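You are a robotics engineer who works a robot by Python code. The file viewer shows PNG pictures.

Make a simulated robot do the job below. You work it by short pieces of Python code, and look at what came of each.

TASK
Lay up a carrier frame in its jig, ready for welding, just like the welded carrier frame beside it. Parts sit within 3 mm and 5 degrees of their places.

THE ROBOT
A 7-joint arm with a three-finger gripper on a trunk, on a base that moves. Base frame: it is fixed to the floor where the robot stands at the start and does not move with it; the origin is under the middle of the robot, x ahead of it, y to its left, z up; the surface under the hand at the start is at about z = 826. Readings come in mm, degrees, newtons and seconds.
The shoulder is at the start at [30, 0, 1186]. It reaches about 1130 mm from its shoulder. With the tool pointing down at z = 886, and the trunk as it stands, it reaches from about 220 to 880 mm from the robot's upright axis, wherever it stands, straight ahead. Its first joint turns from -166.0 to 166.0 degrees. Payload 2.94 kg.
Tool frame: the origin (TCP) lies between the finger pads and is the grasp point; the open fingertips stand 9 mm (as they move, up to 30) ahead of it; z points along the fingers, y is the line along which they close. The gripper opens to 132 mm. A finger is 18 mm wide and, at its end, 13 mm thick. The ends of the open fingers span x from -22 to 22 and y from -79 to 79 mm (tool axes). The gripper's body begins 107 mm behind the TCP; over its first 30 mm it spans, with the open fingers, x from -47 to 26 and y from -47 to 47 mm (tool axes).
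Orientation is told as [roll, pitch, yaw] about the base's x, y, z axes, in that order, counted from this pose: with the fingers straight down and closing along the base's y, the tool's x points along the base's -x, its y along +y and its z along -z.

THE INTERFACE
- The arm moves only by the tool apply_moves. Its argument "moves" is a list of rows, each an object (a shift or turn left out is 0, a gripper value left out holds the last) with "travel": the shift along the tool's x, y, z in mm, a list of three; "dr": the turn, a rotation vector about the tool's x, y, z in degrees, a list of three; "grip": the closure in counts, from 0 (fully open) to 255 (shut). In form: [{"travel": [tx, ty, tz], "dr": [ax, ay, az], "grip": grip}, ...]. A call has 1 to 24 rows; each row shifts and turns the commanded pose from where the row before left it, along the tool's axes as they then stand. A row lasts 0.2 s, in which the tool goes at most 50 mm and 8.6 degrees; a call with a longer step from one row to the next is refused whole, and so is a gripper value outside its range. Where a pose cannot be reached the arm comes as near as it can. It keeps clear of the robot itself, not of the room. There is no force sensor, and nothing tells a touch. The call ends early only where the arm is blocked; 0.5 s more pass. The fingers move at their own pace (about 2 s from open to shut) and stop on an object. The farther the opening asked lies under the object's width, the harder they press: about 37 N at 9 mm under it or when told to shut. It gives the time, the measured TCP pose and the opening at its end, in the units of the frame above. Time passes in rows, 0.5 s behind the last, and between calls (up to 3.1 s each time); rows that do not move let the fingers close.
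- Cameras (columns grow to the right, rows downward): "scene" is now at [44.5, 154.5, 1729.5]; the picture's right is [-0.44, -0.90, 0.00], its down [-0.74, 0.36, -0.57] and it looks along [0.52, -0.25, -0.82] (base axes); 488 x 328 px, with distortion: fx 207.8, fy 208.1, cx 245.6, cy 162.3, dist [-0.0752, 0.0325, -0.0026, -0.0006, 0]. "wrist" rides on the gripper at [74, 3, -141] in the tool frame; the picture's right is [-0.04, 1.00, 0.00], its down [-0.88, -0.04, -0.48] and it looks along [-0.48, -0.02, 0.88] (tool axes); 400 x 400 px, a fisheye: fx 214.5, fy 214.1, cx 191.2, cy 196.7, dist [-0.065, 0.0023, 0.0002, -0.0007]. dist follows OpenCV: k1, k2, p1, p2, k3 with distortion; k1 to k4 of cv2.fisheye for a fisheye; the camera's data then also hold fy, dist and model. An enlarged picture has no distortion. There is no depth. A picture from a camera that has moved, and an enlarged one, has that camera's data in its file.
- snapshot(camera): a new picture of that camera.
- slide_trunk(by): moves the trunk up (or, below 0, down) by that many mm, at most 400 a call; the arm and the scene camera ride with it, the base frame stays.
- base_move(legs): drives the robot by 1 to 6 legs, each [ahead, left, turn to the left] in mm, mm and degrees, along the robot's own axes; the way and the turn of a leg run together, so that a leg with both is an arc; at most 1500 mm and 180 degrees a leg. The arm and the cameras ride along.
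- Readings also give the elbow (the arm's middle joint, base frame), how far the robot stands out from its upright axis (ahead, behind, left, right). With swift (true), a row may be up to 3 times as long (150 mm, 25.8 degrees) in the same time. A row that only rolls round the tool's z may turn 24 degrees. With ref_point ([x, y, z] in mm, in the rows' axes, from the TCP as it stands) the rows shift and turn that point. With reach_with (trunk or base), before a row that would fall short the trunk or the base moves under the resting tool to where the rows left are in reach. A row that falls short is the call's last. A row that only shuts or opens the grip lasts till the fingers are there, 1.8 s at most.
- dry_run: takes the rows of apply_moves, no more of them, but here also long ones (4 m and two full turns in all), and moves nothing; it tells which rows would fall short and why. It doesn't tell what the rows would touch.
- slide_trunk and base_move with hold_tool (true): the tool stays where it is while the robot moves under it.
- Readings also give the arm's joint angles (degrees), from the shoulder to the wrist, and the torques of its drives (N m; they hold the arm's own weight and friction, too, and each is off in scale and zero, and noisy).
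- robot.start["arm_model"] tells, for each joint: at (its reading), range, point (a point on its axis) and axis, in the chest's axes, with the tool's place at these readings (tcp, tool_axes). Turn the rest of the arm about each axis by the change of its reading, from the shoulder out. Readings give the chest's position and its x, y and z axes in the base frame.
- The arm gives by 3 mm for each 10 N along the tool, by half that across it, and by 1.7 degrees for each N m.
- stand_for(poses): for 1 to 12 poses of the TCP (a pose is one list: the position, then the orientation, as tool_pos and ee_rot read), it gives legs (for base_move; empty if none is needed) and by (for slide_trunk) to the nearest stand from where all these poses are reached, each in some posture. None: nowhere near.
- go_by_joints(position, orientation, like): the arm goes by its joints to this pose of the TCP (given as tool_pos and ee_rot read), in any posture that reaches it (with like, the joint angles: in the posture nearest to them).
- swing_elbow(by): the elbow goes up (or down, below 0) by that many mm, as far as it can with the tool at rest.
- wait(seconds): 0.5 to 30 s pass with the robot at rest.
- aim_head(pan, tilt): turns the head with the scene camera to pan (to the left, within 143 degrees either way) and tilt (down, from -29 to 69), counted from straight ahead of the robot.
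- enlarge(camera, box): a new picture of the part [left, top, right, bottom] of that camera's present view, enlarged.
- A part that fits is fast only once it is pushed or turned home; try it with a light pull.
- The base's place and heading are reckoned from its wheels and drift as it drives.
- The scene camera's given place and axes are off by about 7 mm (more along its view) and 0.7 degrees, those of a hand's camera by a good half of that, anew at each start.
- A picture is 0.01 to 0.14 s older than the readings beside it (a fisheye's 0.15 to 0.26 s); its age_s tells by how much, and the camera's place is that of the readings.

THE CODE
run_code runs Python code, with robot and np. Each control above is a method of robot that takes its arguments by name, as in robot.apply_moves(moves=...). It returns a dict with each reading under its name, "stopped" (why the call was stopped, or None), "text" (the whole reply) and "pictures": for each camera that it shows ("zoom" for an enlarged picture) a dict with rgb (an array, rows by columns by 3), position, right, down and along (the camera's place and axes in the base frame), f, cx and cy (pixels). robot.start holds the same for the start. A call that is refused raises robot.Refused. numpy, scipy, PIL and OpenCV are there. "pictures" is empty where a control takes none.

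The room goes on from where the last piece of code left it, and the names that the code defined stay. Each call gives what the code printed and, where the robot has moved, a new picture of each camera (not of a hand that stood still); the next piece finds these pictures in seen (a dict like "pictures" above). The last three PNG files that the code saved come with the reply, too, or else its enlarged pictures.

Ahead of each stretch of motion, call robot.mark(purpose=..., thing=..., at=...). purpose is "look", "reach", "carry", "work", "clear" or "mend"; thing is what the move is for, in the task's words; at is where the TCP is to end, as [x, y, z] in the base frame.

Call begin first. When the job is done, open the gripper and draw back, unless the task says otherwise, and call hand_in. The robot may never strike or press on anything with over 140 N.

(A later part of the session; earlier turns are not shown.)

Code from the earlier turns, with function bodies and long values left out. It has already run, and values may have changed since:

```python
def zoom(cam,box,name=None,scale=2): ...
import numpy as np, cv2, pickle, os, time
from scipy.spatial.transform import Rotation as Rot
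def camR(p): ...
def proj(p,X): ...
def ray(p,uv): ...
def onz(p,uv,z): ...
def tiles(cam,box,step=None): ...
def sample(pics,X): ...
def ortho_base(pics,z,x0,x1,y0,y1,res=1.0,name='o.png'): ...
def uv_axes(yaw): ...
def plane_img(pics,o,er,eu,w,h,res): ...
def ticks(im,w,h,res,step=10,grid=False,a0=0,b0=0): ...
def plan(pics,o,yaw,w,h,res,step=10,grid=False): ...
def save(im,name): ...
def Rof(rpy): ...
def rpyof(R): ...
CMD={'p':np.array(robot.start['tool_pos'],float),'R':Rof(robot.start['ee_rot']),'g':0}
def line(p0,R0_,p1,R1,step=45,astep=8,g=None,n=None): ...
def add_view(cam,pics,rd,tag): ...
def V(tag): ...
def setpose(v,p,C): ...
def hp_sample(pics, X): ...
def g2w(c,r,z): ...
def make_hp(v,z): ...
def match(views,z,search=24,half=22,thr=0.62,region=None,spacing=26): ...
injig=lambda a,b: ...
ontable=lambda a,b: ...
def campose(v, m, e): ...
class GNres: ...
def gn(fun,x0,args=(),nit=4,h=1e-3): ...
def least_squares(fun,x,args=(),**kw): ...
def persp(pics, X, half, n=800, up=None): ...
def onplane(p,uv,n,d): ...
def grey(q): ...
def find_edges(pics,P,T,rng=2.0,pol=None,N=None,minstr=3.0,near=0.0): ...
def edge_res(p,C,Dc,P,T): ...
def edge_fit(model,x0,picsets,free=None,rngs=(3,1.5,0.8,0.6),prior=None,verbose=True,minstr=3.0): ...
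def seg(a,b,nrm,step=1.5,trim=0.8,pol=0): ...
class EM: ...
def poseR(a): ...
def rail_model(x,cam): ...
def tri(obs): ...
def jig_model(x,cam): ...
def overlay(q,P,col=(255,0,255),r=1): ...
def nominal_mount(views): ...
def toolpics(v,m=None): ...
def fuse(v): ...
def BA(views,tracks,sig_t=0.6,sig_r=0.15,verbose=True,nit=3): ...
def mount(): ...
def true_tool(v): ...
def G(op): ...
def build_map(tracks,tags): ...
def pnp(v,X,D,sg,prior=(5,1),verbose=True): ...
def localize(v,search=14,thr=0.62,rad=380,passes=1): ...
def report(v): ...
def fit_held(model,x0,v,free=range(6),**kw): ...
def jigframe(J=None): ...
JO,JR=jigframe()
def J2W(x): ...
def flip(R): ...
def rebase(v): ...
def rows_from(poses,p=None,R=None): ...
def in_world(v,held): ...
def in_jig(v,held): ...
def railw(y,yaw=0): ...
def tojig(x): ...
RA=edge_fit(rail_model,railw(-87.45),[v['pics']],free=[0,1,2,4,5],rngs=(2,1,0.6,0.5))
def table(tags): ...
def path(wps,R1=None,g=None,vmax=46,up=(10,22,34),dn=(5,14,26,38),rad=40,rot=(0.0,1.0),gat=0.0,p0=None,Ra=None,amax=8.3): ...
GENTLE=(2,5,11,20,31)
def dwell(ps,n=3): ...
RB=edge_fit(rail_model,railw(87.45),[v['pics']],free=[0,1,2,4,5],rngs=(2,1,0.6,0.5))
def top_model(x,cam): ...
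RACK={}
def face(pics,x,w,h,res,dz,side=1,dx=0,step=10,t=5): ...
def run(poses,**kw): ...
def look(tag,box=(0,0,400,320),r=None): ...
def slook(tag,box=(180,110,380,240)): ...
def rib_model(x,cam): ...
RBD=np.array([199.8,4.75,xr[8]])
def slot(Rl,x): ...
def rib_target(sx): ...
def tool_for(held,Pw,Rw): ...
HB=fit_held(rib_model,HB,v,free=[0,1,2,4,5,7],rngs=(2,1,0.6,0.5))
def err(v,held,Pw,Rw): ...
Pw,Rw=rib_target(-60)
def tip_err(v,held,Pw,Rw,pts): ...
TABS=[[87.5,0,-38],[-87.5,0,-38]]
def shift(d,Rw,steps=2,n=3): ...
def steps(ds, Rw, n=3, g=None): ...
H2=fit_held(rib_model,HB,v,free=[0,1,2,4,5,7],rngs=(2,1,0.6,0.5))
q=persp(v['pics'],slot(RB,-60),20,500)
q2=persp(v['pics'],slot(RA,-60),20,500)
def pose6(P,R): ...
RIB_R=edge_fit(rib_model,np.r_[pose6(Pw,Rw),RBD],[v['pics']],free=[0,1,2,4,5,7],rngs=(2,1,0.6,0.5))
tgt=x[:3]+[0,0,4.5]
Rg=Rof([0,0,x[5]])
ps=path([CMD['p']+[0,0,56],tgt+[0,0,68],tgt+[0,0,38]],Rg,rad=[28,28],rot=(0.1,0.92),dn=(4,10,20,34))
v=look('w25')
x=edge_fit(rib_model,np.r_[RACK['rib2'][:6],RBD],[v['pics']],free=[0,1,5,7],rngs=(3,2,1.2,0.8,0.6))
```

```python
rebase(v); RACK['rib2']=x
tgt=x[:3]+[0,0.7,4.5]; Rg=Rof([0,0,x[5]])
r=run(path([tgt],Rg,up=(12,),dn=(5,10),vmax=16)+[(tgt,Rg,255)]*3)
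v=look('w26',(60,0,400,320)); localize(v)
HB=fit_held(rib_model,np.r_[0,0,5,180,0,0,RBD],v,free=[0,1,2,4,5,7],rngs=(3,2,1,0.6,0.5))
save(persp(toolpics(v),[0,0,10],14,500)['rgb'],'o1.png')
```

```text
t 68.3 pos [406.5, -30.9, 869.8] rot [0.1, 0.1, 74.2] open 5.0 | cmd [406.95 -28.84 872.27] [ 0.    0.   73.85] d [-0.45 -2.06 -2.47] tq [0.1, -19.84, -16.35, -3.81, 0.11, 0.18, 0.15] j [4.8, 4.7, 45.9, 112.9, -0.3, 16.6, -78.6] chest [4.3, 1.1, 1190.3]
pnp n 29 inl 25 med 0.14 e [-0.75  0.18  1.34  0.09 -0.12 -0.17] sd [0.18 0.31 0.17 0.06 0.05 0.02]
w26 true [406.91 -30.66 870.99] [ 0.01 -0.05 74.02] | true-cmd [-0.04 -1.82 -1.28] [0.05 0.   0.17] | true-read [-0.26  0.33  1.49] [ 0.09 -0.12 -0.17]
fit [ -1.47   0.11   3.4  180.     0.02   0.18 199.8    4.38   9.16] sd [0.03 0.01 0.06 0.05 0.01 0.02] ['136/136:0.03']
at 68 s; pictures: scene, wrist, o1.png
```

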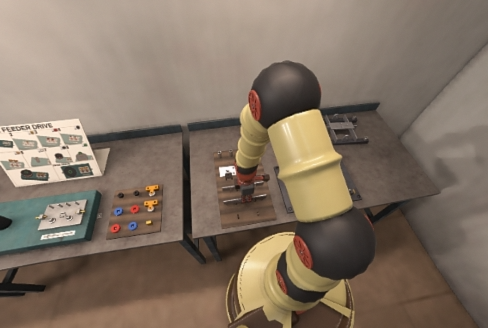

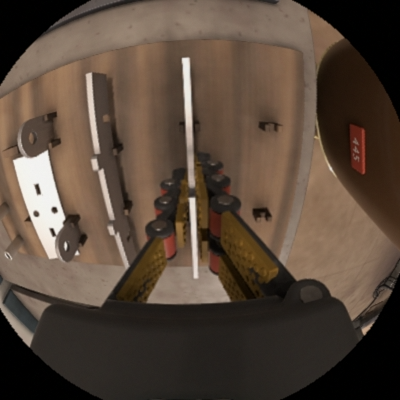

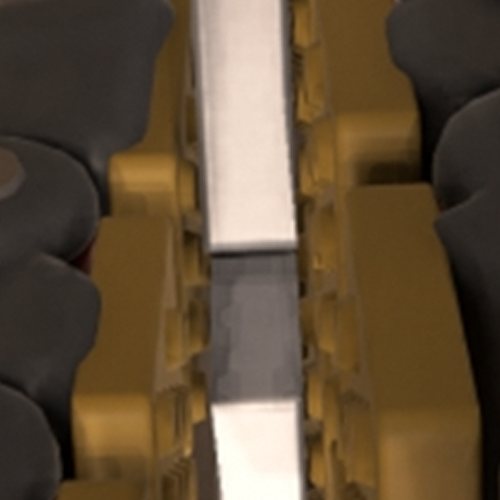

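```python
rebase(v)
Pw,Rw=rib_target(60); Pt,Rt=tool_for(HB,Pw,Rw); print(Pt,rpyof(Rt))
robot.mark(purpose='carry',thing='second cross rib',at=[float(a) for a in Pt])
hov=Pt+[0,0,14]
ps=path([CMD['p']+[0,0,68],hov+[0,0,36],hov],Rt,rad=[36,22],rot=(0.18,0.9),up=GENTLE,dn=(4,10,20,34)); print(len(ps))
r=run(dwell(ps))
v=look('w27',(60,0,340,320)); localize(v)
LAST=robot.wait(seconds=1.0); print(LAST['time_s'],LAST['tool_pos'],LAST['ee_rot'])
v=look('w28'); localize(v)
HB=fit_held(rib_model,HB,v,free=[0,1,2,4,5,7],rngs=(2,1,0.6,0.5))
a=edge_fit(rail_model,RA,[v['pics']],free=[0,1,2,5],rngs=(1,0.6,0.5)); b=edge_fit(rail_model,RB,[v['pics']],free=[0,1,2,5],rngs=(1,0.6,0.5)); print(tojig(a),tojig(b))
print(tip_err(v,HB,Pw,Rw,TABS))
q=persp(v['pics'],slot(RB,60),20,500); q2=persp(v['pics'],slot(RA,60),20,500)
save(np.hstack([q['rgb'],q2['rgb']]),'o1.png')
```

```text
[ 357.55 -338.28  892.36] [ -0.    -0.02 -15.91]
22
t 74.3 pos [357.8, -339.2, 908.6] rot [-0.2, 0.1, -16.0] open 5.0 | cmd [ 357.55 -338.28  906.36] [ -0.    -0.02 -15.91] d [ 0.25 -0.92  2.24] tq [0.14, -24.93, -19.58, -6.34, 0.15, 0.01, 0.09] j [46.0, 10.4, 39.3, 102.4, -0.3, 27.7, -29.7] chest [3.7, -2.7, 1190.9]
pnp n 89 inl 77 med 0.13 e [-0.85  1.36  0.81 -0.19 -0.02 -0.11] sd [0.12 0.1  0.11 0.02 0.03 0.01]
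w27 true [ 357.47 -338.87  909.09] [ -0.35  -0.03 -16.06] | true-cmd [-0.08 -0.58  2.72] [-0.34  0.09 -0.15] | true-read [-0.84  0.77  0.91] [-0.19 -0.02 -0.11]
75.3 [357.7, -339.2, 908.7] [-0.2, 0.1, -16.0]
pnp n 165 inl 151 med 0.11 e [-0.71  1.2   0.88 -0.17 -0.01 -0.1 ] sd [0.08 0.07 0.07 0.01 0.02 0.01]
w28 true [ 357.5  -338.94  909.19] [ -0.34  -0.02 -16.06] | true-cmd [-0.05 -0.65  2.82] [-0.32  0.09 -0.15] | true-read [-0.72  0.66  0.96] [-0.17 -0.01 -0.1 ]
fit [ -1.39   0.18   3.54 180.    -0.19   0.25 199.8    4.6    9.16] sd [0.03 0.01 0.07 0.05 0.01 0.03] ['136/136:0.03']
fit [ 426.18 -420.46  858.79    0.      0.01   73.86  250.     18.7   120.     13.      6.     21.      6.  ] sd [0.05 0.05 0.07 0.02] ['65/134:0.04']
fit [ 258.48 -371.94  858.83    0.     -0.03   73.88  250.     18.7   120.     13.      6.     21.      6.  ] sd [0.03 0.03 0.06 0.02] ['102/134:0.08']
(array([ -0.34, -87.1 ,  24.77]), array([0.  , 0.01, 0.02])) (array([-0.42, 87.48, 24.82]), array([ 0.  , -0.03,  0.04]))
[[-0.19  0.49 16.37]
 [-0.19  1.16 17.01]]
at 75 s; pictures: scene, wrist, o1.png
```

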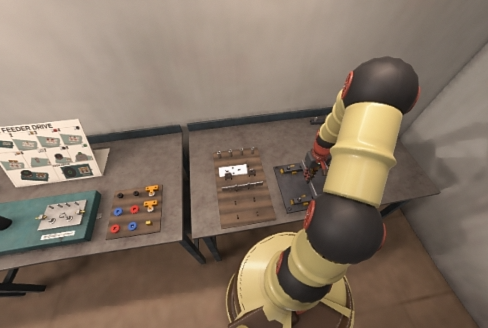

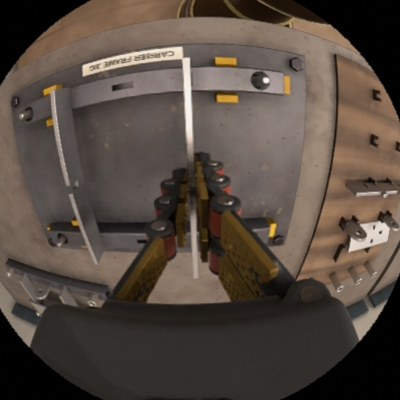

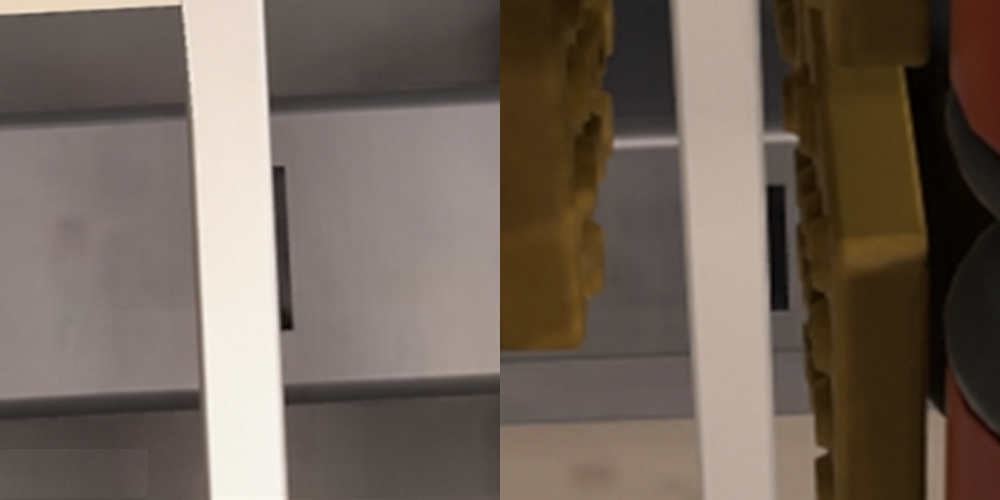

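```python
RA[:]=(RA+a)/2; RB[:]=(RB+b)/2; Pw,Rw=rib_target(60)
def pivot(H,ztip=30.0):
    # a thin part is centred at the finger tips: its top's sideways offset means a small roll
    H=H.copy(); H[3]=180+np.degrees(H[1]/(ztip-H[2])); return H
Hp=pivot(HB); print(Hp[:6],(Hp[:3]+poseR(Hp[3:6])@[0,0,-38]))
def corr(v,H,Pw,Rw,pts):
    e=tip_err(v,H,Pw,Rw,pts); m=e.mean(0); yaw=np.degrees((e[0,1]-e[1,1])/(pts[0][0]-pts[1][0])); print(e,'mean',m,'yaw',round(yaw,2)); return m,yaw
m,yaw=corr(v,Hp,Pw,Rw,TABS); rebase(v)
d=np.array([-m[0],-m[1]*0.6,10.3-m[2],0,0,-yaw])
r=steps([d*f for f in(0.45,0.8,1)],Rw)
v=look('w29',(30,0,340,320)); localize(v); m,yaw=corr(v,Hp,Pw,Rw,TABS)
q=persp(v['pics'],slot(RB,60),20,400); q2=persp(v['pics'],slot(RA,60),20,400)
save(np.hstack([q['rgb'],q2['rgb']]),'o1.png')
```

```text
[ -1.39   0.18   3.54 180.4   -0.19   0.25] [-1.52 -0.08 41.53]
[[-0.19  0.79 16.38]
 [-0.19  1.4  17.01]] mean [-0.19  1.09 16.69] yaw -0.2
t 76.6 pos [357.2, -340.0, 901.4] rot [-0.2, 0.1, -16.0] open 5.0 | cmd [ 357.5  -338.26  902.8 ] [ -0.34  -0.02 -15.86] d [-0.3  -1.74 -1.4 ] tq [-0.32, -23.88, -19.55, -6.52, 0.03, 0.15, 0.13] j [46.0, 10.9, 39.6, 102.2, -0.3, 27.0, -29.7] chest [3.6, -2.6, 1190.9]
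pnp n 126 inl 109 med 0.12 e [-0.45  0.71  1.   -0.19 -0.07 -0.1 ] sd [0.1  0.08 0.08 0.02 0.02 0.01]
w29 true [ 356.94 -338.76  902.96] [ -0.34  -0.03 -16.05] | true-cmd [-0.56 -0.5   0.16] [-0.01 -0.01 -0.19] | true-read [-0.32  0.12  1.16] [-0.19 -0.07 -0.1 ]
[[ 0.4   0.78 10.14]
 [ 0.4   1.37 10.79]] mean [ 0.4   1.08 10.46] yaw -0.19
at 77 s; pictures: scene, wrist, o1.png
```

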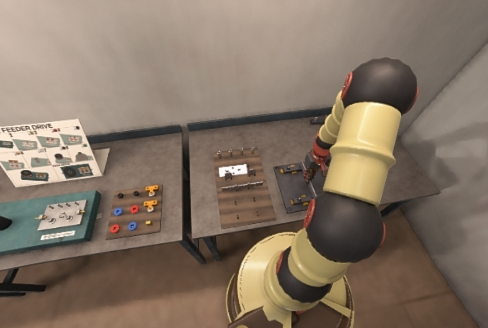

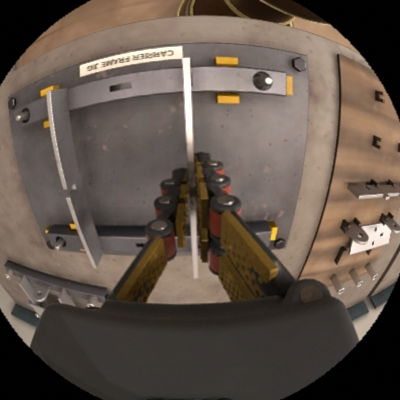

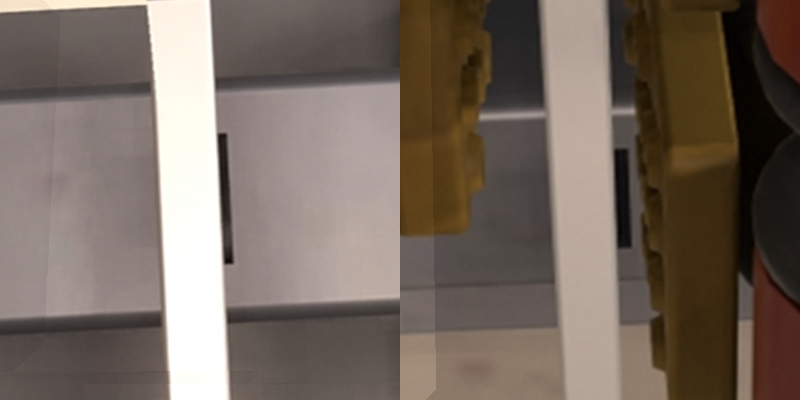

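```python
rebase(v)
d=np.array([-m[0],-m[1],9.7-m[2],0,0,-yaw])
r=steps([d*f for f in(0.5,1)],Rw)
v=look('w30',(30,0,340,320)); localize(v); m,yaw=corr(v,Hp,Pw,Rw,TABS)
q=persp(v['pics'],slot(RB,60),20,400); q2=persp(v['pics'],slot(RA,60),20,400)
save(np.hstack([q['rgb'],q2['rgb']]),'o1.png')
```

```text
t 77.7 pos [358.1, -337.5, 899.6] rot [0.0, 0.2, -15.5] open 5.0 | cmd [ 357.62 -337.83  902.19] [ -0.34  -0.03 -15.86] d [ 0.48  0.33 -2.59] tq [-0.2, -23.56, -19.98, -6.14, 0.13, 0.14, 0.15] j [45.9, 11.1, 39.8, 102.2, -0.3, 26.8, -30.1] chest [3.7, -2.6, 1190.9]
pnp n 121 inl 107 med 0.13 e [-0.93  0.57  1.18 -0.26 -0.   -0.08] sd [0.09 0.08 0.08 0.02 0.02 0.01]
w30 true [ 357.2  -337.28  900.86] [ -0.32   0.04 -15.56] | true-cmd [-0.42  0.56 -1.33] [0.04 0.06 0.3 ] | true-read [-0.96 -0.17  1.28] [-0.26 -0.   -0.08]
[[ 0.6   0.01  8.14]
 [ 0.6  -0.9   8.58]] mean [ 0.6  -0.45  8.36] yaw 0.3
at 78 s; pictures: scene, wrist, o1.png
```

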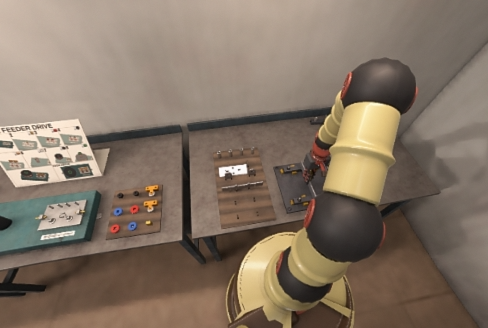

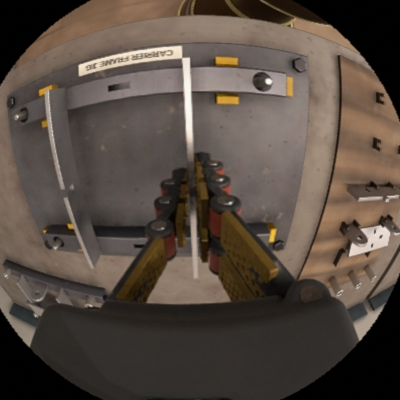

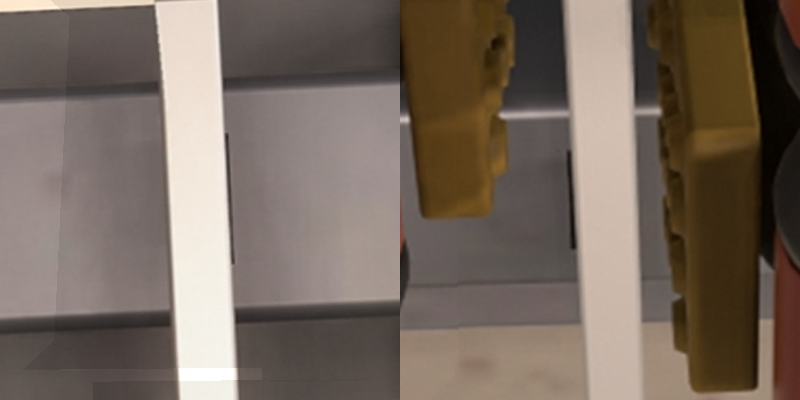

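```python
rebase(v)
r=steps([[-0.2,0.25,0,0,0,-0.17],[-0.35,0.42,-0.3,0,0,-0.3],[-0.35,0.45,-1.3,0,0,-0.33],[-0.35,0.45,-2.8,0,0,-0.33]],Rw)
v=look('w31',(30,0,340,320)); localize(v); m,yaw=corr(v,Hp,Pw,Rw,TABS)
q=persp(v['pics'],slot(RB,60),20,400); q2=persp(v['pics'],slot(RA,60),20,400)
save(np.hstack([q['rgb'],q2['rgb']]),'o1.png')
```

```text
t 79.2 pos [358.1, -338.2, 897.0] rot [-0.2, 0.3, -16.0] open 5.0 | cmd [ 357.41 -337.8   898.06] [ -0.32   0.04 -15.89] d [ 0.69 -0.4  -1.06] tq [-0.08, -23.92, -19.39, -6.09, 0.13, 0.11, 0.09] j [45.9, 11.5, 39.8, 101.9, -0.3, 26.7, -29.5] chest [3.7, -2.6, 1190.9]
pnp n 123 inl 108 med 0.13 e [-1.17  0.56  0.78 -0.17 -0.08 -0.09] sd [0.09 0.08 0.07 0.02 0.02 0.01]
w31 true [ 357.68 -338.14  898.23] [ -0.26   0.13 -16.06] | true-cmd [ 0.27 -0.33  0.17] [ 0.08  0.06 -0.16] | true-read [-1.01  0.03  0.94] [-0.17 -0.08 -0.09]
[[-0.04 -0.08  5.64]
 [-0.04  0.52  5.83]] mean [-0.04  0.22  5.74] yaw -0.2
at 79 s; pictures: scene, wrist, o1.png
```

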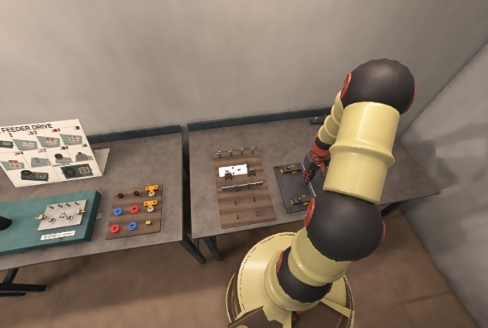

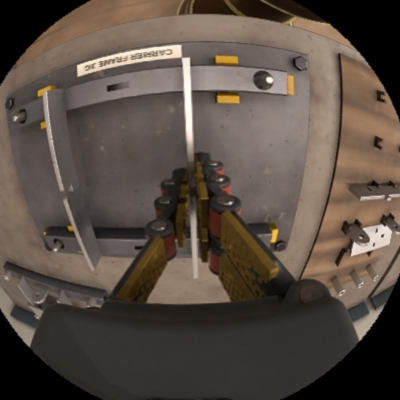

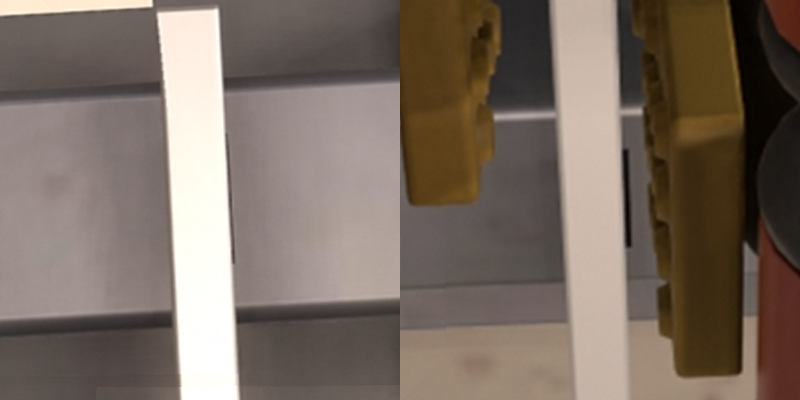

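```python
rebase(v)
r=steps([[0,-0.1,-2.2],[0,-0.1,-4.4],[0,-0.1,-6.2]],Rw,n=1)
robot.mark(purpose='clear',thing='second cross rib',at=[float(a) for a in CMD['p']+[0,0,55]])
r=steps([[0,0,0]],Rw,n=2,g=G(26))
v=look('w32'); localize(v)
RIB_L=edge_fit(rib_model,np.r_[pose6(Pw,Rw),RBD],[v['pics']],free=[0,1,2,4,5,7],rngs=(2,1,0.6,0.5)); print(tojig(RIB_L),Rw.T@(RIB_L[:3]-Pw))
save(persp(v['pics'],J2W([0,0,40]),130,800)['rgb'],'o1.png')
```

```text
t 80.1 pos [357.9, -338.3, 891.4] rot [-0.2, 0.3, -16.0] open 5.0 | cmd [ 357.71 -338.04  892.03] [ -0.26   0.13 -16.06] d [ 0.19 -0.26 -0.63] tq [-0.14, -24.71, -18.88, -5.84, 0.11, 0.12, 0.2] j [45.9, 12.0, 40.2, 101.7, -0.3, 26.1, -29.6] chest [3.8, -2.8, 1190.9]
t 81.5 pos [357.4, -337.1, 890.5] rot [-0.2, 0.3, -16.0] open 26.3 | cmd [ 357.71 -338.04  892.03] [ -0.26   0.13 -16.06] d [-0.31  0.94 -1.53] tq [-0.47, -23.06, -17.98, -5.44, 0.08, 0.09, 0.2] j [45.8, 12.1, 40.2, 101.6, -0.4, 26.2, -29.5] chest [3.5, -2.5, 1190.9]
pnp n 153 inl 140 med 0.1 e [-0.22  0.61  1.11 -0.15 -0.02 -0.02] sd [0.07 0.07 0.07 0.01 0.02 0.01]
w32 true [ 358.2  -337.24  891.88] [ -0.24   0.2  -15.99] | true-cmd [ 0.49  0.8  -0.15] [0.04 0.06 0.07] | true-read [-0.19  0.2   1.19] [-0.15 -0.02 -0.02]
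fit [ 359.38 -337.91  888.49    0.      0.17  163.87  199.8     4.66    9.16] sd [0.03 0.02 0.06 0.04 0.01 0.03] ['132/136:0.04']
(array([60.35,  0.04, 54.48]), array([-0.  ,  0.17, 90.03])) [-0.18 -0.74 -0.47]
at 82 s; pictures: scene, wrist, o1.png
```

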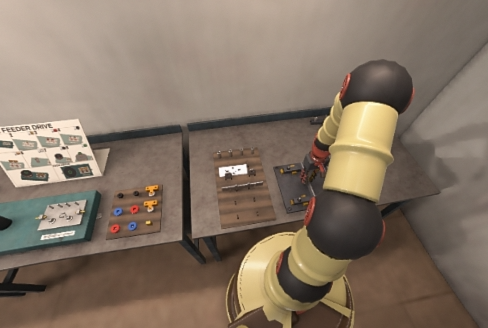

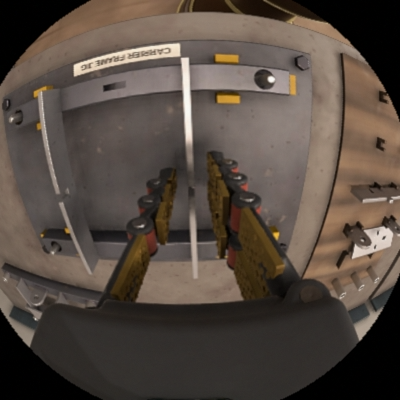

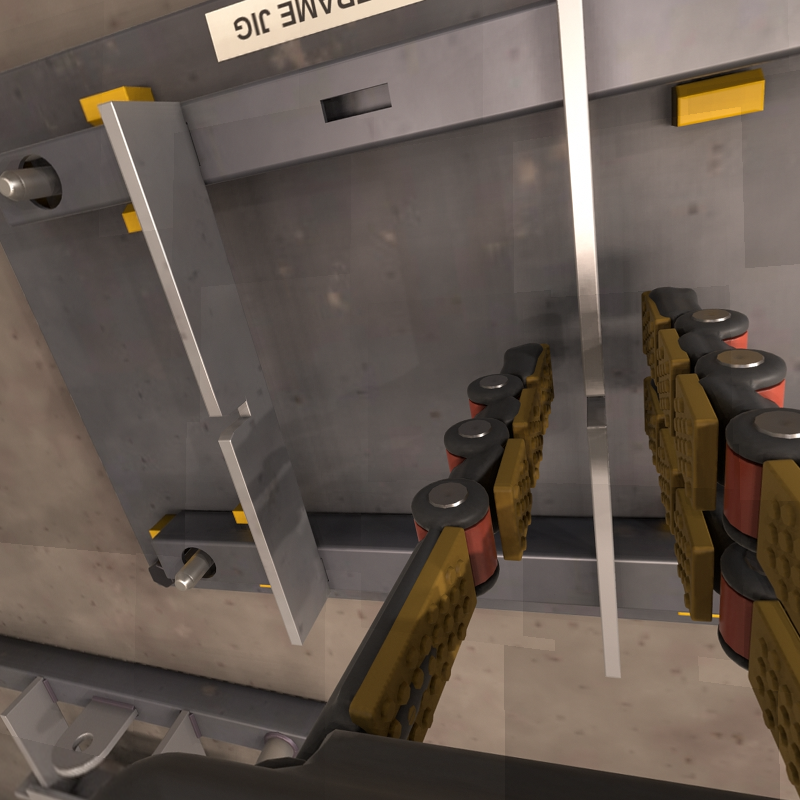

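```python
def spine_model(x,cam):
    L,t,tw=x[6:9]; m=EM()
    for s in(-1,1):
        for e in(-1,1):
            m.line((e*L/2,s*t/2,0),(e*48,s*t/2,0),(0,s,0),20,trim=0.04,pol=-1)
            m.line((e*30-tw/2,s*t/2,8),(e*30+tw/2,s*t/2,8),(0,s,0),4,trim=0.2,pol=-1)
            m.line((e*30+s*tw/2,-t/2,8),(e*30+s*tw/2,t/2,8),(s,0,0),4,trim=0.25,pol=-1)
        m.line((-12,s*t/2,0),(12,s*t/2,0),(0,s,0),6,trim=0.04,pol=-1)
        m.line((s*L/2,-t/2,0),(s*L/2,t/2,0),(s,0,0),8,trim=0.25,pol=-1)
    return m.out(x[:3],poseR(x[3:6]))
SPD=np.array([199.8,4.6,9])
rebase(v)
x=RACK['spine']; tgt=x[:3]+[0,0,5]; Rg=Rof([0,0,x[5]])
robot.mark(purpose='reach',thing='spine',at=[float(a) for a in tgt])
ps=path([CMD['p']+[0,0,56],tgt+[0,0,70],tgt+[0,0,42]],Rg,rad=[28,28],rot=(0.12,0.9),dn=(4,10,20,34)); print(len(ps))
r=run(dwell(ps))
v=look('w33'); localize(v)
x=edge_fit(spine_model,np.r_[RACK['spine'][:6],SPD],[v['pics']],free=[0,1,5,7,8],rngs=(3,2,1.2,0.8,0.6))
save(persp(v['pics'],[575,-70,845],110,900,up=[0,0,1])['rgb'],'o1.png')
```

```text
18
t 86.4 pos [473.0, -49.8, 914.1] rot [0.2, -0.2, 73.9] open 26.3 | cmd [474.32 -48.99 914.82] [ 0.    0.   73.85] d [-1.32 -0.81 -0.72] tq [-0.35, -21.79, -17.68, -5.53, 0.09, 0.09, 0.14] j [6.5, 7.0, 40.1, 106.2, 0.3, 26.6, -80.7] chest [4.8, 0.2, 1190.8]
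pnp n 75 inl 63 med 0.17 e [-0.26  2.86  1.67 -0.03 -0.18 -0.07] sd [0.11 0.17 0.11 0.03 0.02 0.01]
w33 true [473.74 -47.05 915.58] [-0.01 -0.22 73.88] | true-cmd [-0.58  1.94  0.76] [ 0.21 -0.07  0.03] | true-read [0.26 2.75 1.7 ] [-0.03 -0.18 -0.07]
fit [474.27 -48.92 867.82   0.     0.    73.85 199.8    4.39   8.45] sd [0.01 0.03 0.01 0.02 0.07] ['140/140:0.03']
at 86 s; pictures: scene, wrist, o1.png
```

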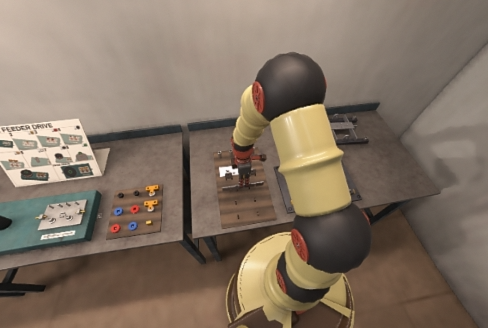

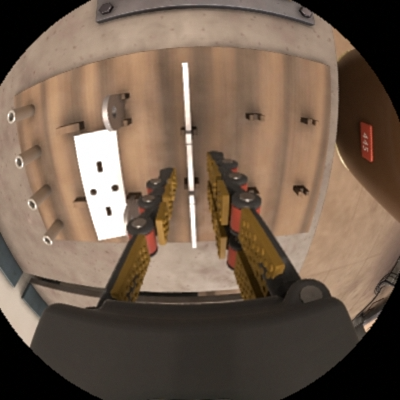

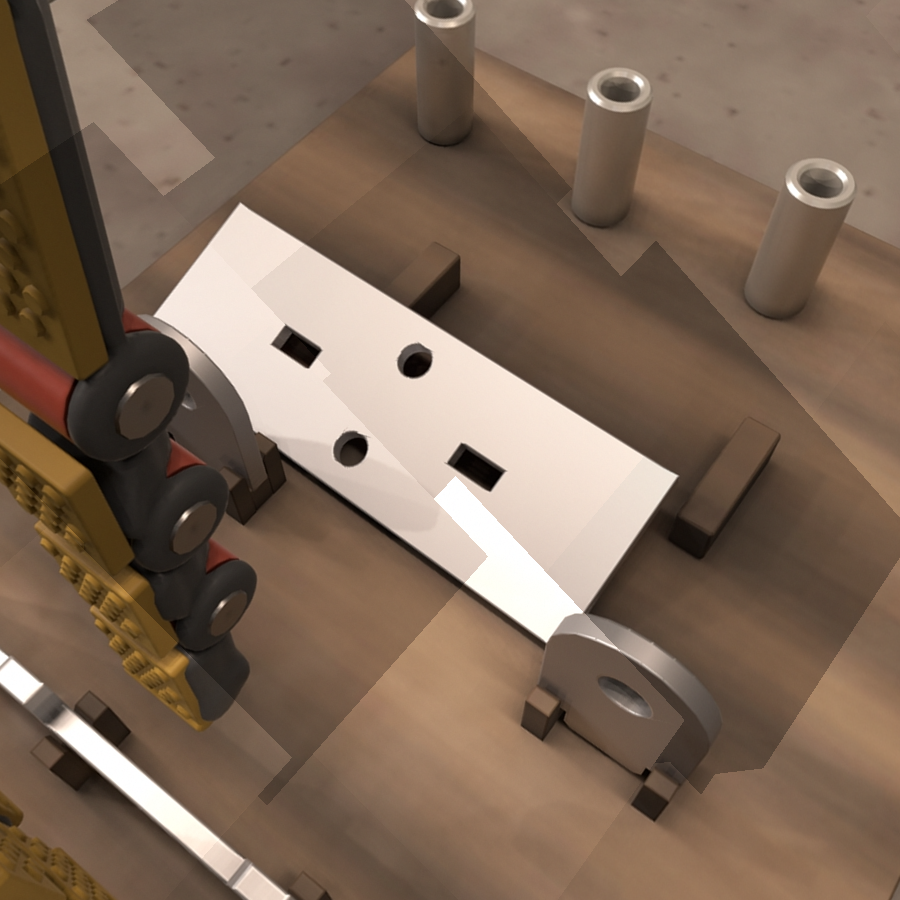

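```python
rebase(v); RACK['spine']=x; SPD[2]=8.5
tgt=x[:3]+[0,1.5,5.5]; Rg=Rof([0,0,x[5]])
r=run(path([tgt],Rg,up=(12,),dn=(5,10),vmax=16)+[(tgt,Rg,255)]*3)
v=look('w34'); localize(v)
HS=fit_held(spine_model,np.r_[0,0,5,180,0,0,SPD],v,free=[0,1,2,4,5,7],rngs=(3,2,1,0.6,0.5))
save(persp(toolpics(v),[0,0,10],40,500)['rgb'],'o1.png')
```

```text
t 89.1 pos [474.7, -50.7, 872.4] rot [0.1, 0.1, 73.9] open 4.9 | cmd [474.27 -47.42 873.32] [ 0.    0.   73.85] d [ 0.43 -3.28 -0.92] tq [-0.2, -22.37, -17.8, -5.06, 0.05, 0.05, 0.17] j [6.6, 11.1, 42.6, 104.1, -0.3, 21.9, -80.3] chest [5.0, 0.2, 1190.8]
pnp n 43 inl 37 med 0.12 e [-1.57  1.31  1.01  0.04 -0.26 -0.06] sd [0.12 0.17 0.12 0.03 0.02 0.01]
w34 true [473.86 -49.63 873.26] [-0.21 -0.03 73.93] | true-cmd [-0.42 -2.22 -0.06] [-0.03 -0.21  0.08] | true-read [-0.86  1.39  1.16] [ 0.04 -0.26 -0.06]
fit [ -0.83  -0.     5.76 180.    -0.06   0.19 199.8    4.34   8.5 ] sd [0.03 0.01 0.07 0.04 0.01 0.02] ['140/140:0.03']
at 89 s; pictures: scene, wrist, o1.png
```

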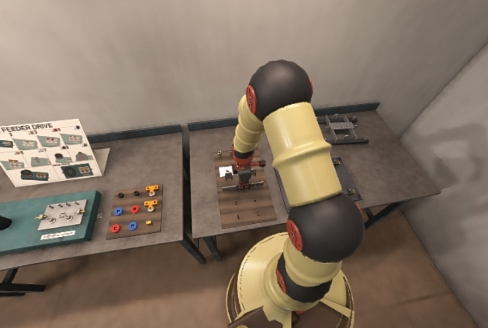

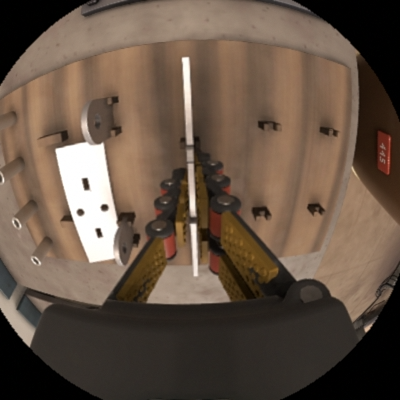

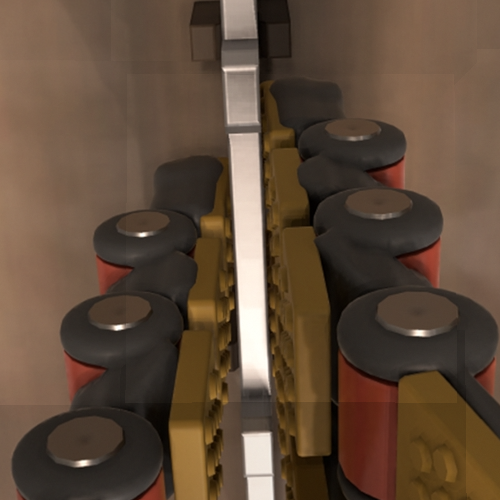

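```python
rebase(v)
def spine_target():
    a=RIB_L[:3]; b=RIB_R[:3]; c=(a+b)/2; c[2]=JO[2]+54.6; d=b-a; d[2]=0; d/=np.linalg.norm(d)
    return c,np.array([d,np.cross([0,0,1],d),[0,0,1]]).T
Pw,Rw=spine_target(); Pt,Rt=tool_for(HS,Pw,Rw); print(Pt,rpyof(Rt))
robot.mark(purpose='carry',thing='spine',at=[float(a) for a in Pt])
hov=Pt+[0,0,35]
ps=path([CMD['p']+[0,0,76],hov+[0,0,24],hov],Rt,rad=[40,18],rot=(0.18,0.9),up=GENTLE,dn=(4,10,20,34)); print(len(ps))
r=run(dwell(ps))
v=look('w35'); localize(v)
HS=fit_held(spine_model,HS,v,free=[0,1,2,4,5,7],rngs=(2,1,0.6,0.5))
a=edge_fit(rib_model,RIB_L,[v['pics']],free=[0,1,5],rngs=(1.5,0.8,0.6)); b=edge_fit(rib_model,RIB_R,[v['pics']],free=[0,1,5],rngs=(1.5,0.8,0.6)); print(tojig(a),tojig(b))
SL=[[60,0,-22],[-60,0,-22]]
m,yaw=corr(v,pivot(HS),Pw,Rw,SL)
q=persp(v['pics'],RIB_R[:3],25,500); q2=persp(v['pics'],RIB_L[:3],25,500)
save(np.hstack([q['rgb'],q2['rgb']]),'o1.png')
```

```text
[ 342.56 -396.68  894.38] [ 0.    0.06 74.22]
16
t 93.6 pos [343.6, -397.0, 929.9] rot [0.1, 0.4, 74.4] open 4.9 | cmd [ 342.56 -396.68  929.38] [ 0.    0.06 74.22] d [ 1.04 -0.32  0.52] tq [-0.72, -25.53, -20.02, -7.08, -0.01, 0.06, 0.15] j [51.6, 12.1, 36.7, 98.6, -0.7, 32.3, -125.4] chest [3.4, -3.1, 1190.4]
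pnp n 202 inl 195 med 0.11 e [-2.84  1.03 -0.06  0.08 -0.2  -0.07] sd [0.09 0.1  0.09 0.02 0.02 0.01]
w35 true [ 341.86 -395.8   930.32] [-0.06  0.23 74.35] | true-cmd [-0.71  0.88  0.94] [-0.18 -0.01  0.12] | true-read [-2.26  1.19  0.1 ] [ 0.08 -0.2  -0.07]
fit [ -0.84   0.08   5.79 180.    -0.06   0.23 199.8    4.31   8.5 ] sd [0.03 0.01 0.07 0.05 0.01 0.02] ['140/140:0.02']
fit [ 359.26 -337.87  888.49    0.      0.17  163.73  199.8     4.66    9.16] sd [0.03 0.02 0.02] ['97/136:0.04']
fit [ 325.72 -453.7   888.44    0.      0.14  163.73  199.8     4.64    9.16] sd [0.04 0.02 0.01] ['133/136:0.05']
(array([60.35,  0.17, 54.48]), array([ 0.  ,  0.17, 89.89])) (array([-60.24,   0.14,  54.42]), array([ 0.  ,  0.14, 89.89]))
[[-0.57 -0.82 36.09]
 [-0.57 -0.99 35.74]] mean [-0.57 -0.9  35.92] yaw 0.08
at 94 s; pictures: scene, wrist, o1.png
```

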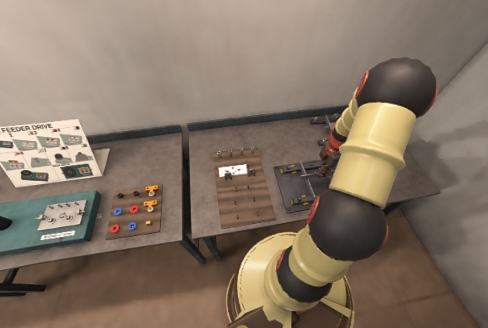

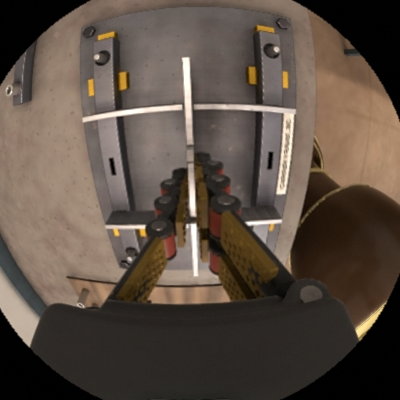

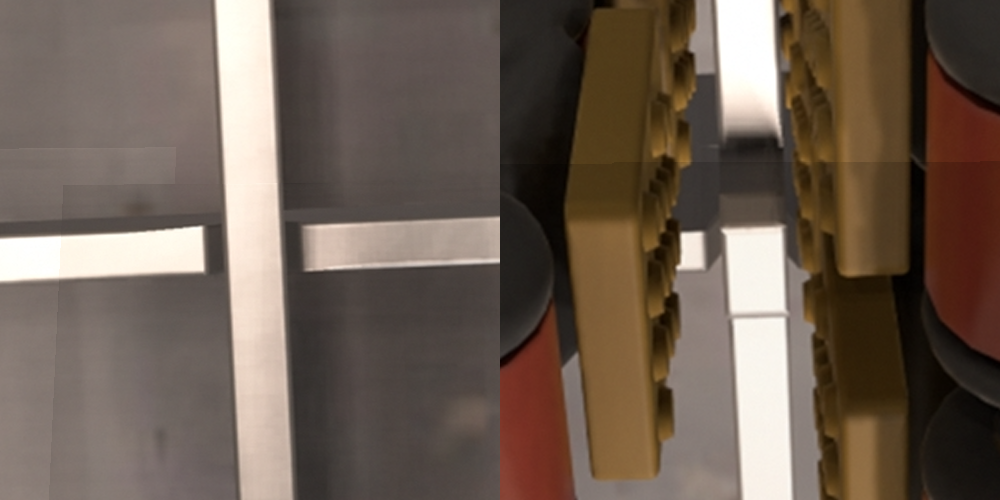

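```python
RIB_L,RIB_R=a,b; Pw,Rw=spine_target(); Hp=pivot(HS)
m,yaw=corr(v,Hp,Pw,Rw,SL); rebase(v)
dz=16.5-m[2]
r=steps([[-m[0]*f,-m[1]*f,dz*h] for f,h in((0.7,0.25),(1,0.6),(1,0.87),(1,1))],Rw)
v=look('w36',(30,0,370,320)); localize(v); m,yaw=corr(v,Hp,Pw,Rw,SL)
q=persp(v['pics'],RIB_R[:3],25,400); q2=persp(v['pics'],RIB_L[:3],25,400)
save(np.hstack([q['rgb'],q2['rgb']]),'o1.png')
```

```text
[[-0.56 -0.31 36.09]
 [-0.56 -0.86 35.74]] mean [-0.56 -0.58 35.92] yaw 0.26
t 95.3 pos [342.4, -398.3, 908.9] rot [0.2, 0.4, 74.4] open 4.9 | cmd [ 342.26 -396.51  910.9 ] [-0.06  0.23 74.35] d [ 0.14 -1.79 -2.  ] tq [-0.1, -26.45, -20.23, -7.29, 0.1, 0.09, 0.16] j [51.7, 14.1, 37.6, 97.6, -0.6, 30.4, -125.5] chest [3.4, -3.1, 1190.4]
pnp n 164 inl 158 med 0.1 e [-1.67  2.95  1.21  0.05 -0.26 -0.05] sd [0.11 0.1  0.1  0.02 0.02 0.01]
w36 true [ 342.25 -395.82  911.33] [-0.07  0.24 74.35] | true-cmd [-0.01  0.69  0.43] [-0.01 -0.01  0.01] | true-read [-0.96  3.05  1.36] [ 0.05 -0.26 -0.05]
[[-0.66  0.09 17.11]
 [-0.65 -0.48 16.74]] mean [-0.66 -0.19 16.93] yaw 0.27
at 95 s; pictures: scene, wrist, o1.png
```

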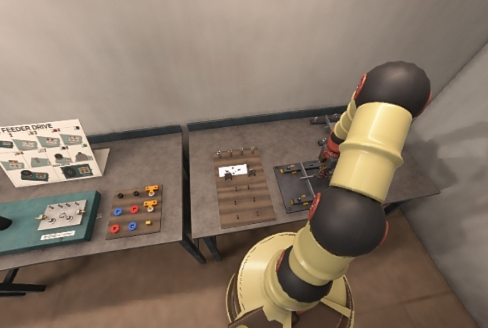

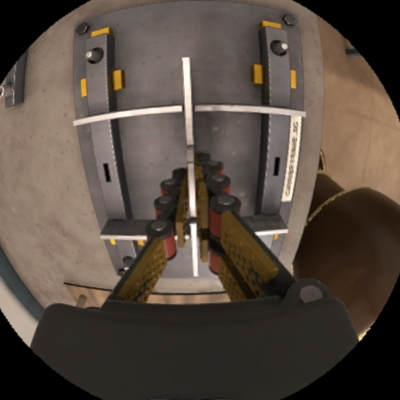

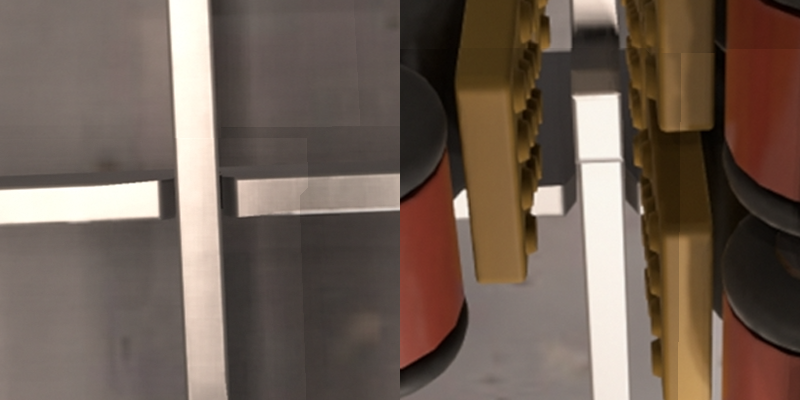

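```python
rebase(v)
r=steps([[0.4,0.1,-2.5],[0.45,0.15,-6],[0.45,0.15,-10.5],[0.45,0.15,-14.5],[0.45,0.15,-17.3]],Rw,n=2)
print(r['joint torques'])
robot.mark(purpose='clear',thing='spine',at=[float(a) for a in CMD['p']+[0,0,60]])
r=steps([[0,0,0]],Rw,n=2,g=G(24))
v=look('w37'); localize(v)
SPINE=edge_fit(spine_model,np.r_[pose6(Pw,Rw),SPD],[v['pics']],free=[0,1,2,4,5,7],rngs=(2,1,0.6,0.5)); print(tojig(SPINE),Rw.T@(SPINE[:3]-Pw))
save(persp(v['pics'],J2W([-50,0,50]),60,600)['rgb'],'o1.png')
ims=[plan(V(t)['pics'],[550,-70,870],-16.1,200,110,0.35,20) for t in ['w33','w25','w17','s0']]
save(np.vstack([np.hstack(ims[:2]),np.hstack(ims[2:])]),'o2.png')
```

```text
t 96.8 pos [344.0, -399.0, 894.3] rot [0.2, 0.4, 74.3] open 4.9 | cmd [ 342.27 -396.29  894.03] [-0.07  0.24 74.35] d [ 1.73 -2.71  0.27] tq [-0.56, -26.99, -20.07, -6.23, -0.03, 0.05, 0.15] j [51.7, 15.5, 38.5, 97.0, -0.7, 28.7, -125.5] chest [3.4, -3.2, 1190.4]
[-0.56, -26.99, -20.07, -6.23, -0.03, 0.05, 0.15]
t 98.2 pos [344.3, -398.0, 893.0] rot [0.2, 0.5, 74.5] open 24.0 | cmd [ 342.27 -396.29  894.03] [-0.07  0.24 74.35] d [ 2.03 -1.71 -1.03] tq [-0.14, -25.26, -19.17, -6.45, 0.03, 0.07, 0.17] j [51.7, 15.7, 38.5, 96.8, -0.7, 28.8, -125.4] chest [3.3, -3.0, 1190.4]
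pnp n 182 inl 177 med 0.11 e [-3.22  2.1   0.81  0.12 -0.21 -0.14] sd [0.07 0.1  0.08 0.02 0.02 0.01]
w37 true [ 342.09 -396.44  893.59] [-0.01  0.2  74.36] | true-cmd [-0.18 -0.15 -0.44] [0.05 0.05 0.01] | true-read [-2.52  2.34  1.03] [ 0.12 -0.21 -0.14]
fit [ 342.16 -395.46  888.48    0.      0.04 -105.86  199.8     4.32    8.5 ] sd [0.01 0.03 0.07 0.04 0.01 0.02] ['140/140:0.02']
(array([ 0.28,  0.56, 54.47]), array([   0.  ,    0.04, -179.7 ])) [-0.23 -0.41 -0.13]
at 98 s; pictures: scene, wrist, o1.png, o2.png
```

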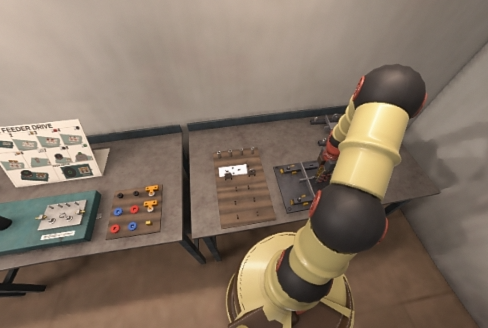

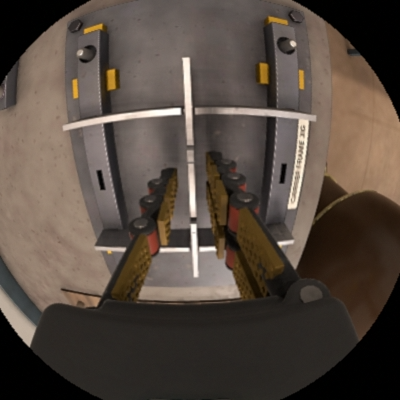

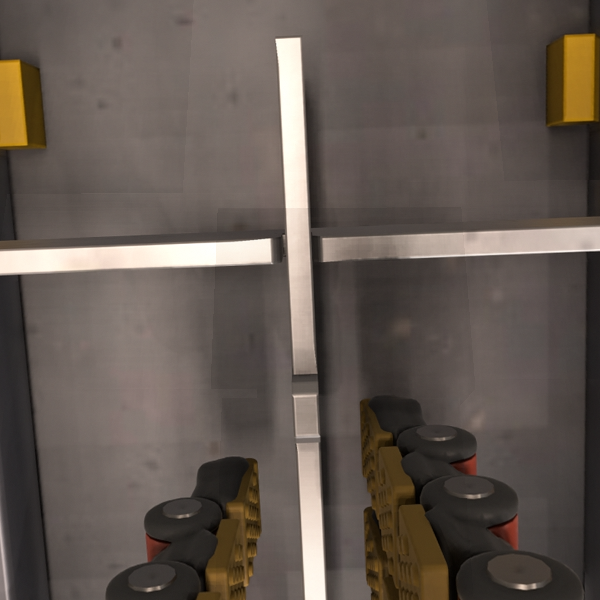

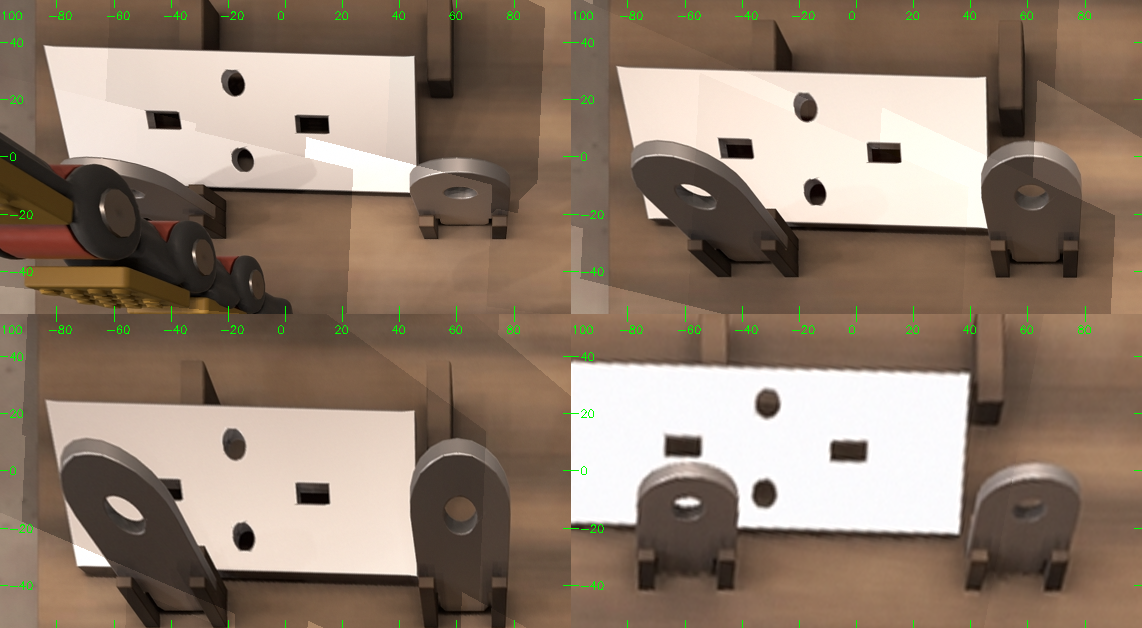

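```python
def lug_model(x,cam):
    Ro,rh,t=x[6:9]; m=EM(); R=poseR(x[3:6]); c=R.T@(cam-x[:3]); s=np.sign(c[1]) if c[1]!=0 else 1
    big=abs(c[1])>25
    m.circ((0,s*t/2,0),rh,(1,0,0),(0,0,1),n=20,val=big)
    a=np.radians(np.linspace(0,180,31)); nrm=np.stack([np.cos(a),0*a,np.sin(a)],1); vis=((c-nrm*Ro)*nrm).sum(1)>0.15*np.linalg.norm(c)
    m.circ((0,s*t/2,0),Ro,(1,0,0),(0,0,1),n=31,a0=0,a1=180,val=vis|big)
    m.circ((0,-s*t/2,0),Ro,(1,0,0),(0,0,1),n=31,a0=0,a1=180,val=vis)
    for e in(-1,1):
        m.line((e*Ro,s*t/2,0),(e*Ro,s*t/2,-12),(e,0,0),6,trim=0.05,val=big or c[0]*e>Ro+20)
        m.line((e*Ro,-s*t/2,0),(e*Ro,-s*t/2,-12),(e,0,0),6,trim=0.05,val=c[0]*e>Ro+20)
    return m.out(x[:3],R)
u_,v_=uv_axes(-16.1); LUG={}
for nm,a in [('R',61),('L',-61)]:
    c=np.array([550,-70,858.])-a*v_-4*u_
    qs=[persp(V(t)['pics'],c,35,380,up=[0,0,1]) for t in ['w17','w25','w2']]
    save(np.hstack([q['rgb'] for q in qs]),'o%s.png'%nm); LUG[nm+'q']=qs
```

```text
at 98 s; pictures: oR.png, oL.png
```

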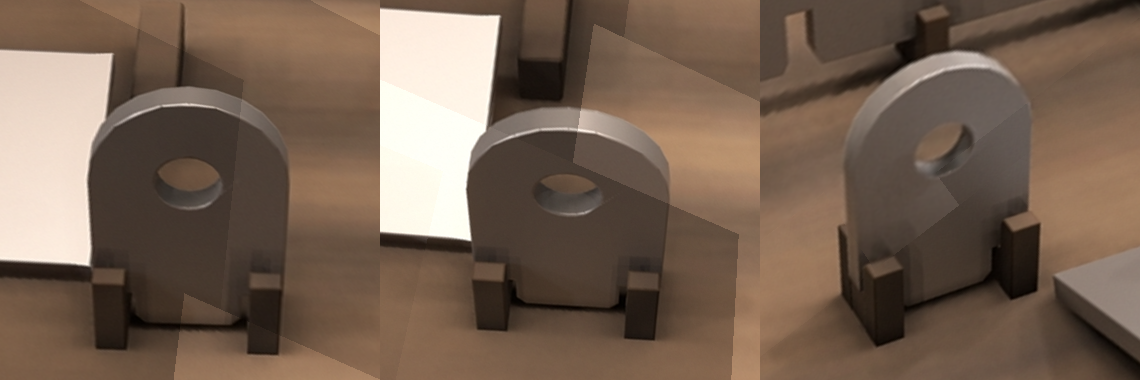

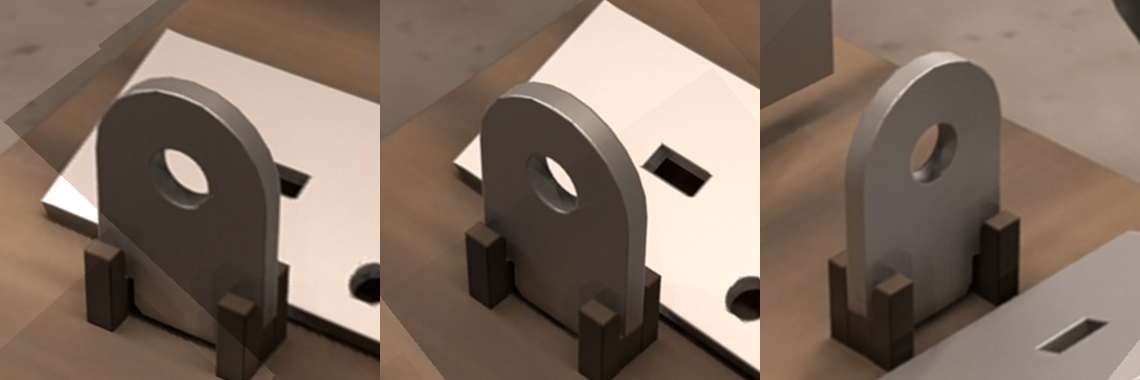

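```python
q=LUG['Rq']; cR,e=tri([(q[0],(188,183)),(q[1],(187,195)),(q[2],(184,150))]); print(cR,e)
q=LUG['Lq']; cL,e=tri([(q[0],(179,179)),(q[1],(172,183)),(q[2],(174,153))]); print(cL,e)
vs=['w17','w25','w2','w18','w26']
for nm,c in(('R',cR),('L',cL)):
    LUG[nm]=edge_fit(lug_model,np.r_[c,0,0,73.9,18,6,5],[V(t)['pics'] for t in vs],free=[0,1,2,3,5,6,7,8],rngs=(3,2,1.2,0.8,0.6))
ims=[face(V(t)['pics'],LUG[n],50,70,0.11,-10,step=5) for t,n in [('w17','R'),('w2','R')]]
save(np.hstack(ims),'o1.png')
save(np.hstack([overlay(persp(V(t)['pics'],LUG[n][:3],30,400,up=[0,0,1]),lug_model(LUG[n],V(t)['p'])[0][lug_model(LUG[n],V(t)['p'])[4]])['rgb'] for t,n in [('w17','R'),('w25','L'),('w2','L')]]),'o2.png')
```

```text
[ 524.66 -125.8   863.46] [0.45, 0.52, 0.86]
[558.67  -9.08 863.43] [0.44, 0.35, 0.67]
fit [ 523.34 -125.83  864.52   -0.19    0.     73.34   18.1     6.22    0.01] sd [0.09 0.03 0.09 0.25 0.2  0.03 0.04 0.07] ['87/87:0.08', '86/87:0.13', '46/92:0.28', '64/86:0.12', '33/86:0.10']
fit [558.18 -11.03 865.8   -0.12   0.    74.    17.84   6.12   5.03] sd [0.03 0.02 0.04 0.1  0.09 0.02 0.03 0.04] ['87/91:0.08', '89/91:0.06', '86/89:0.08', '87/90:0.09', '81/90:0.11']
at 98 s; pictures: o1.png, o2.png
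```

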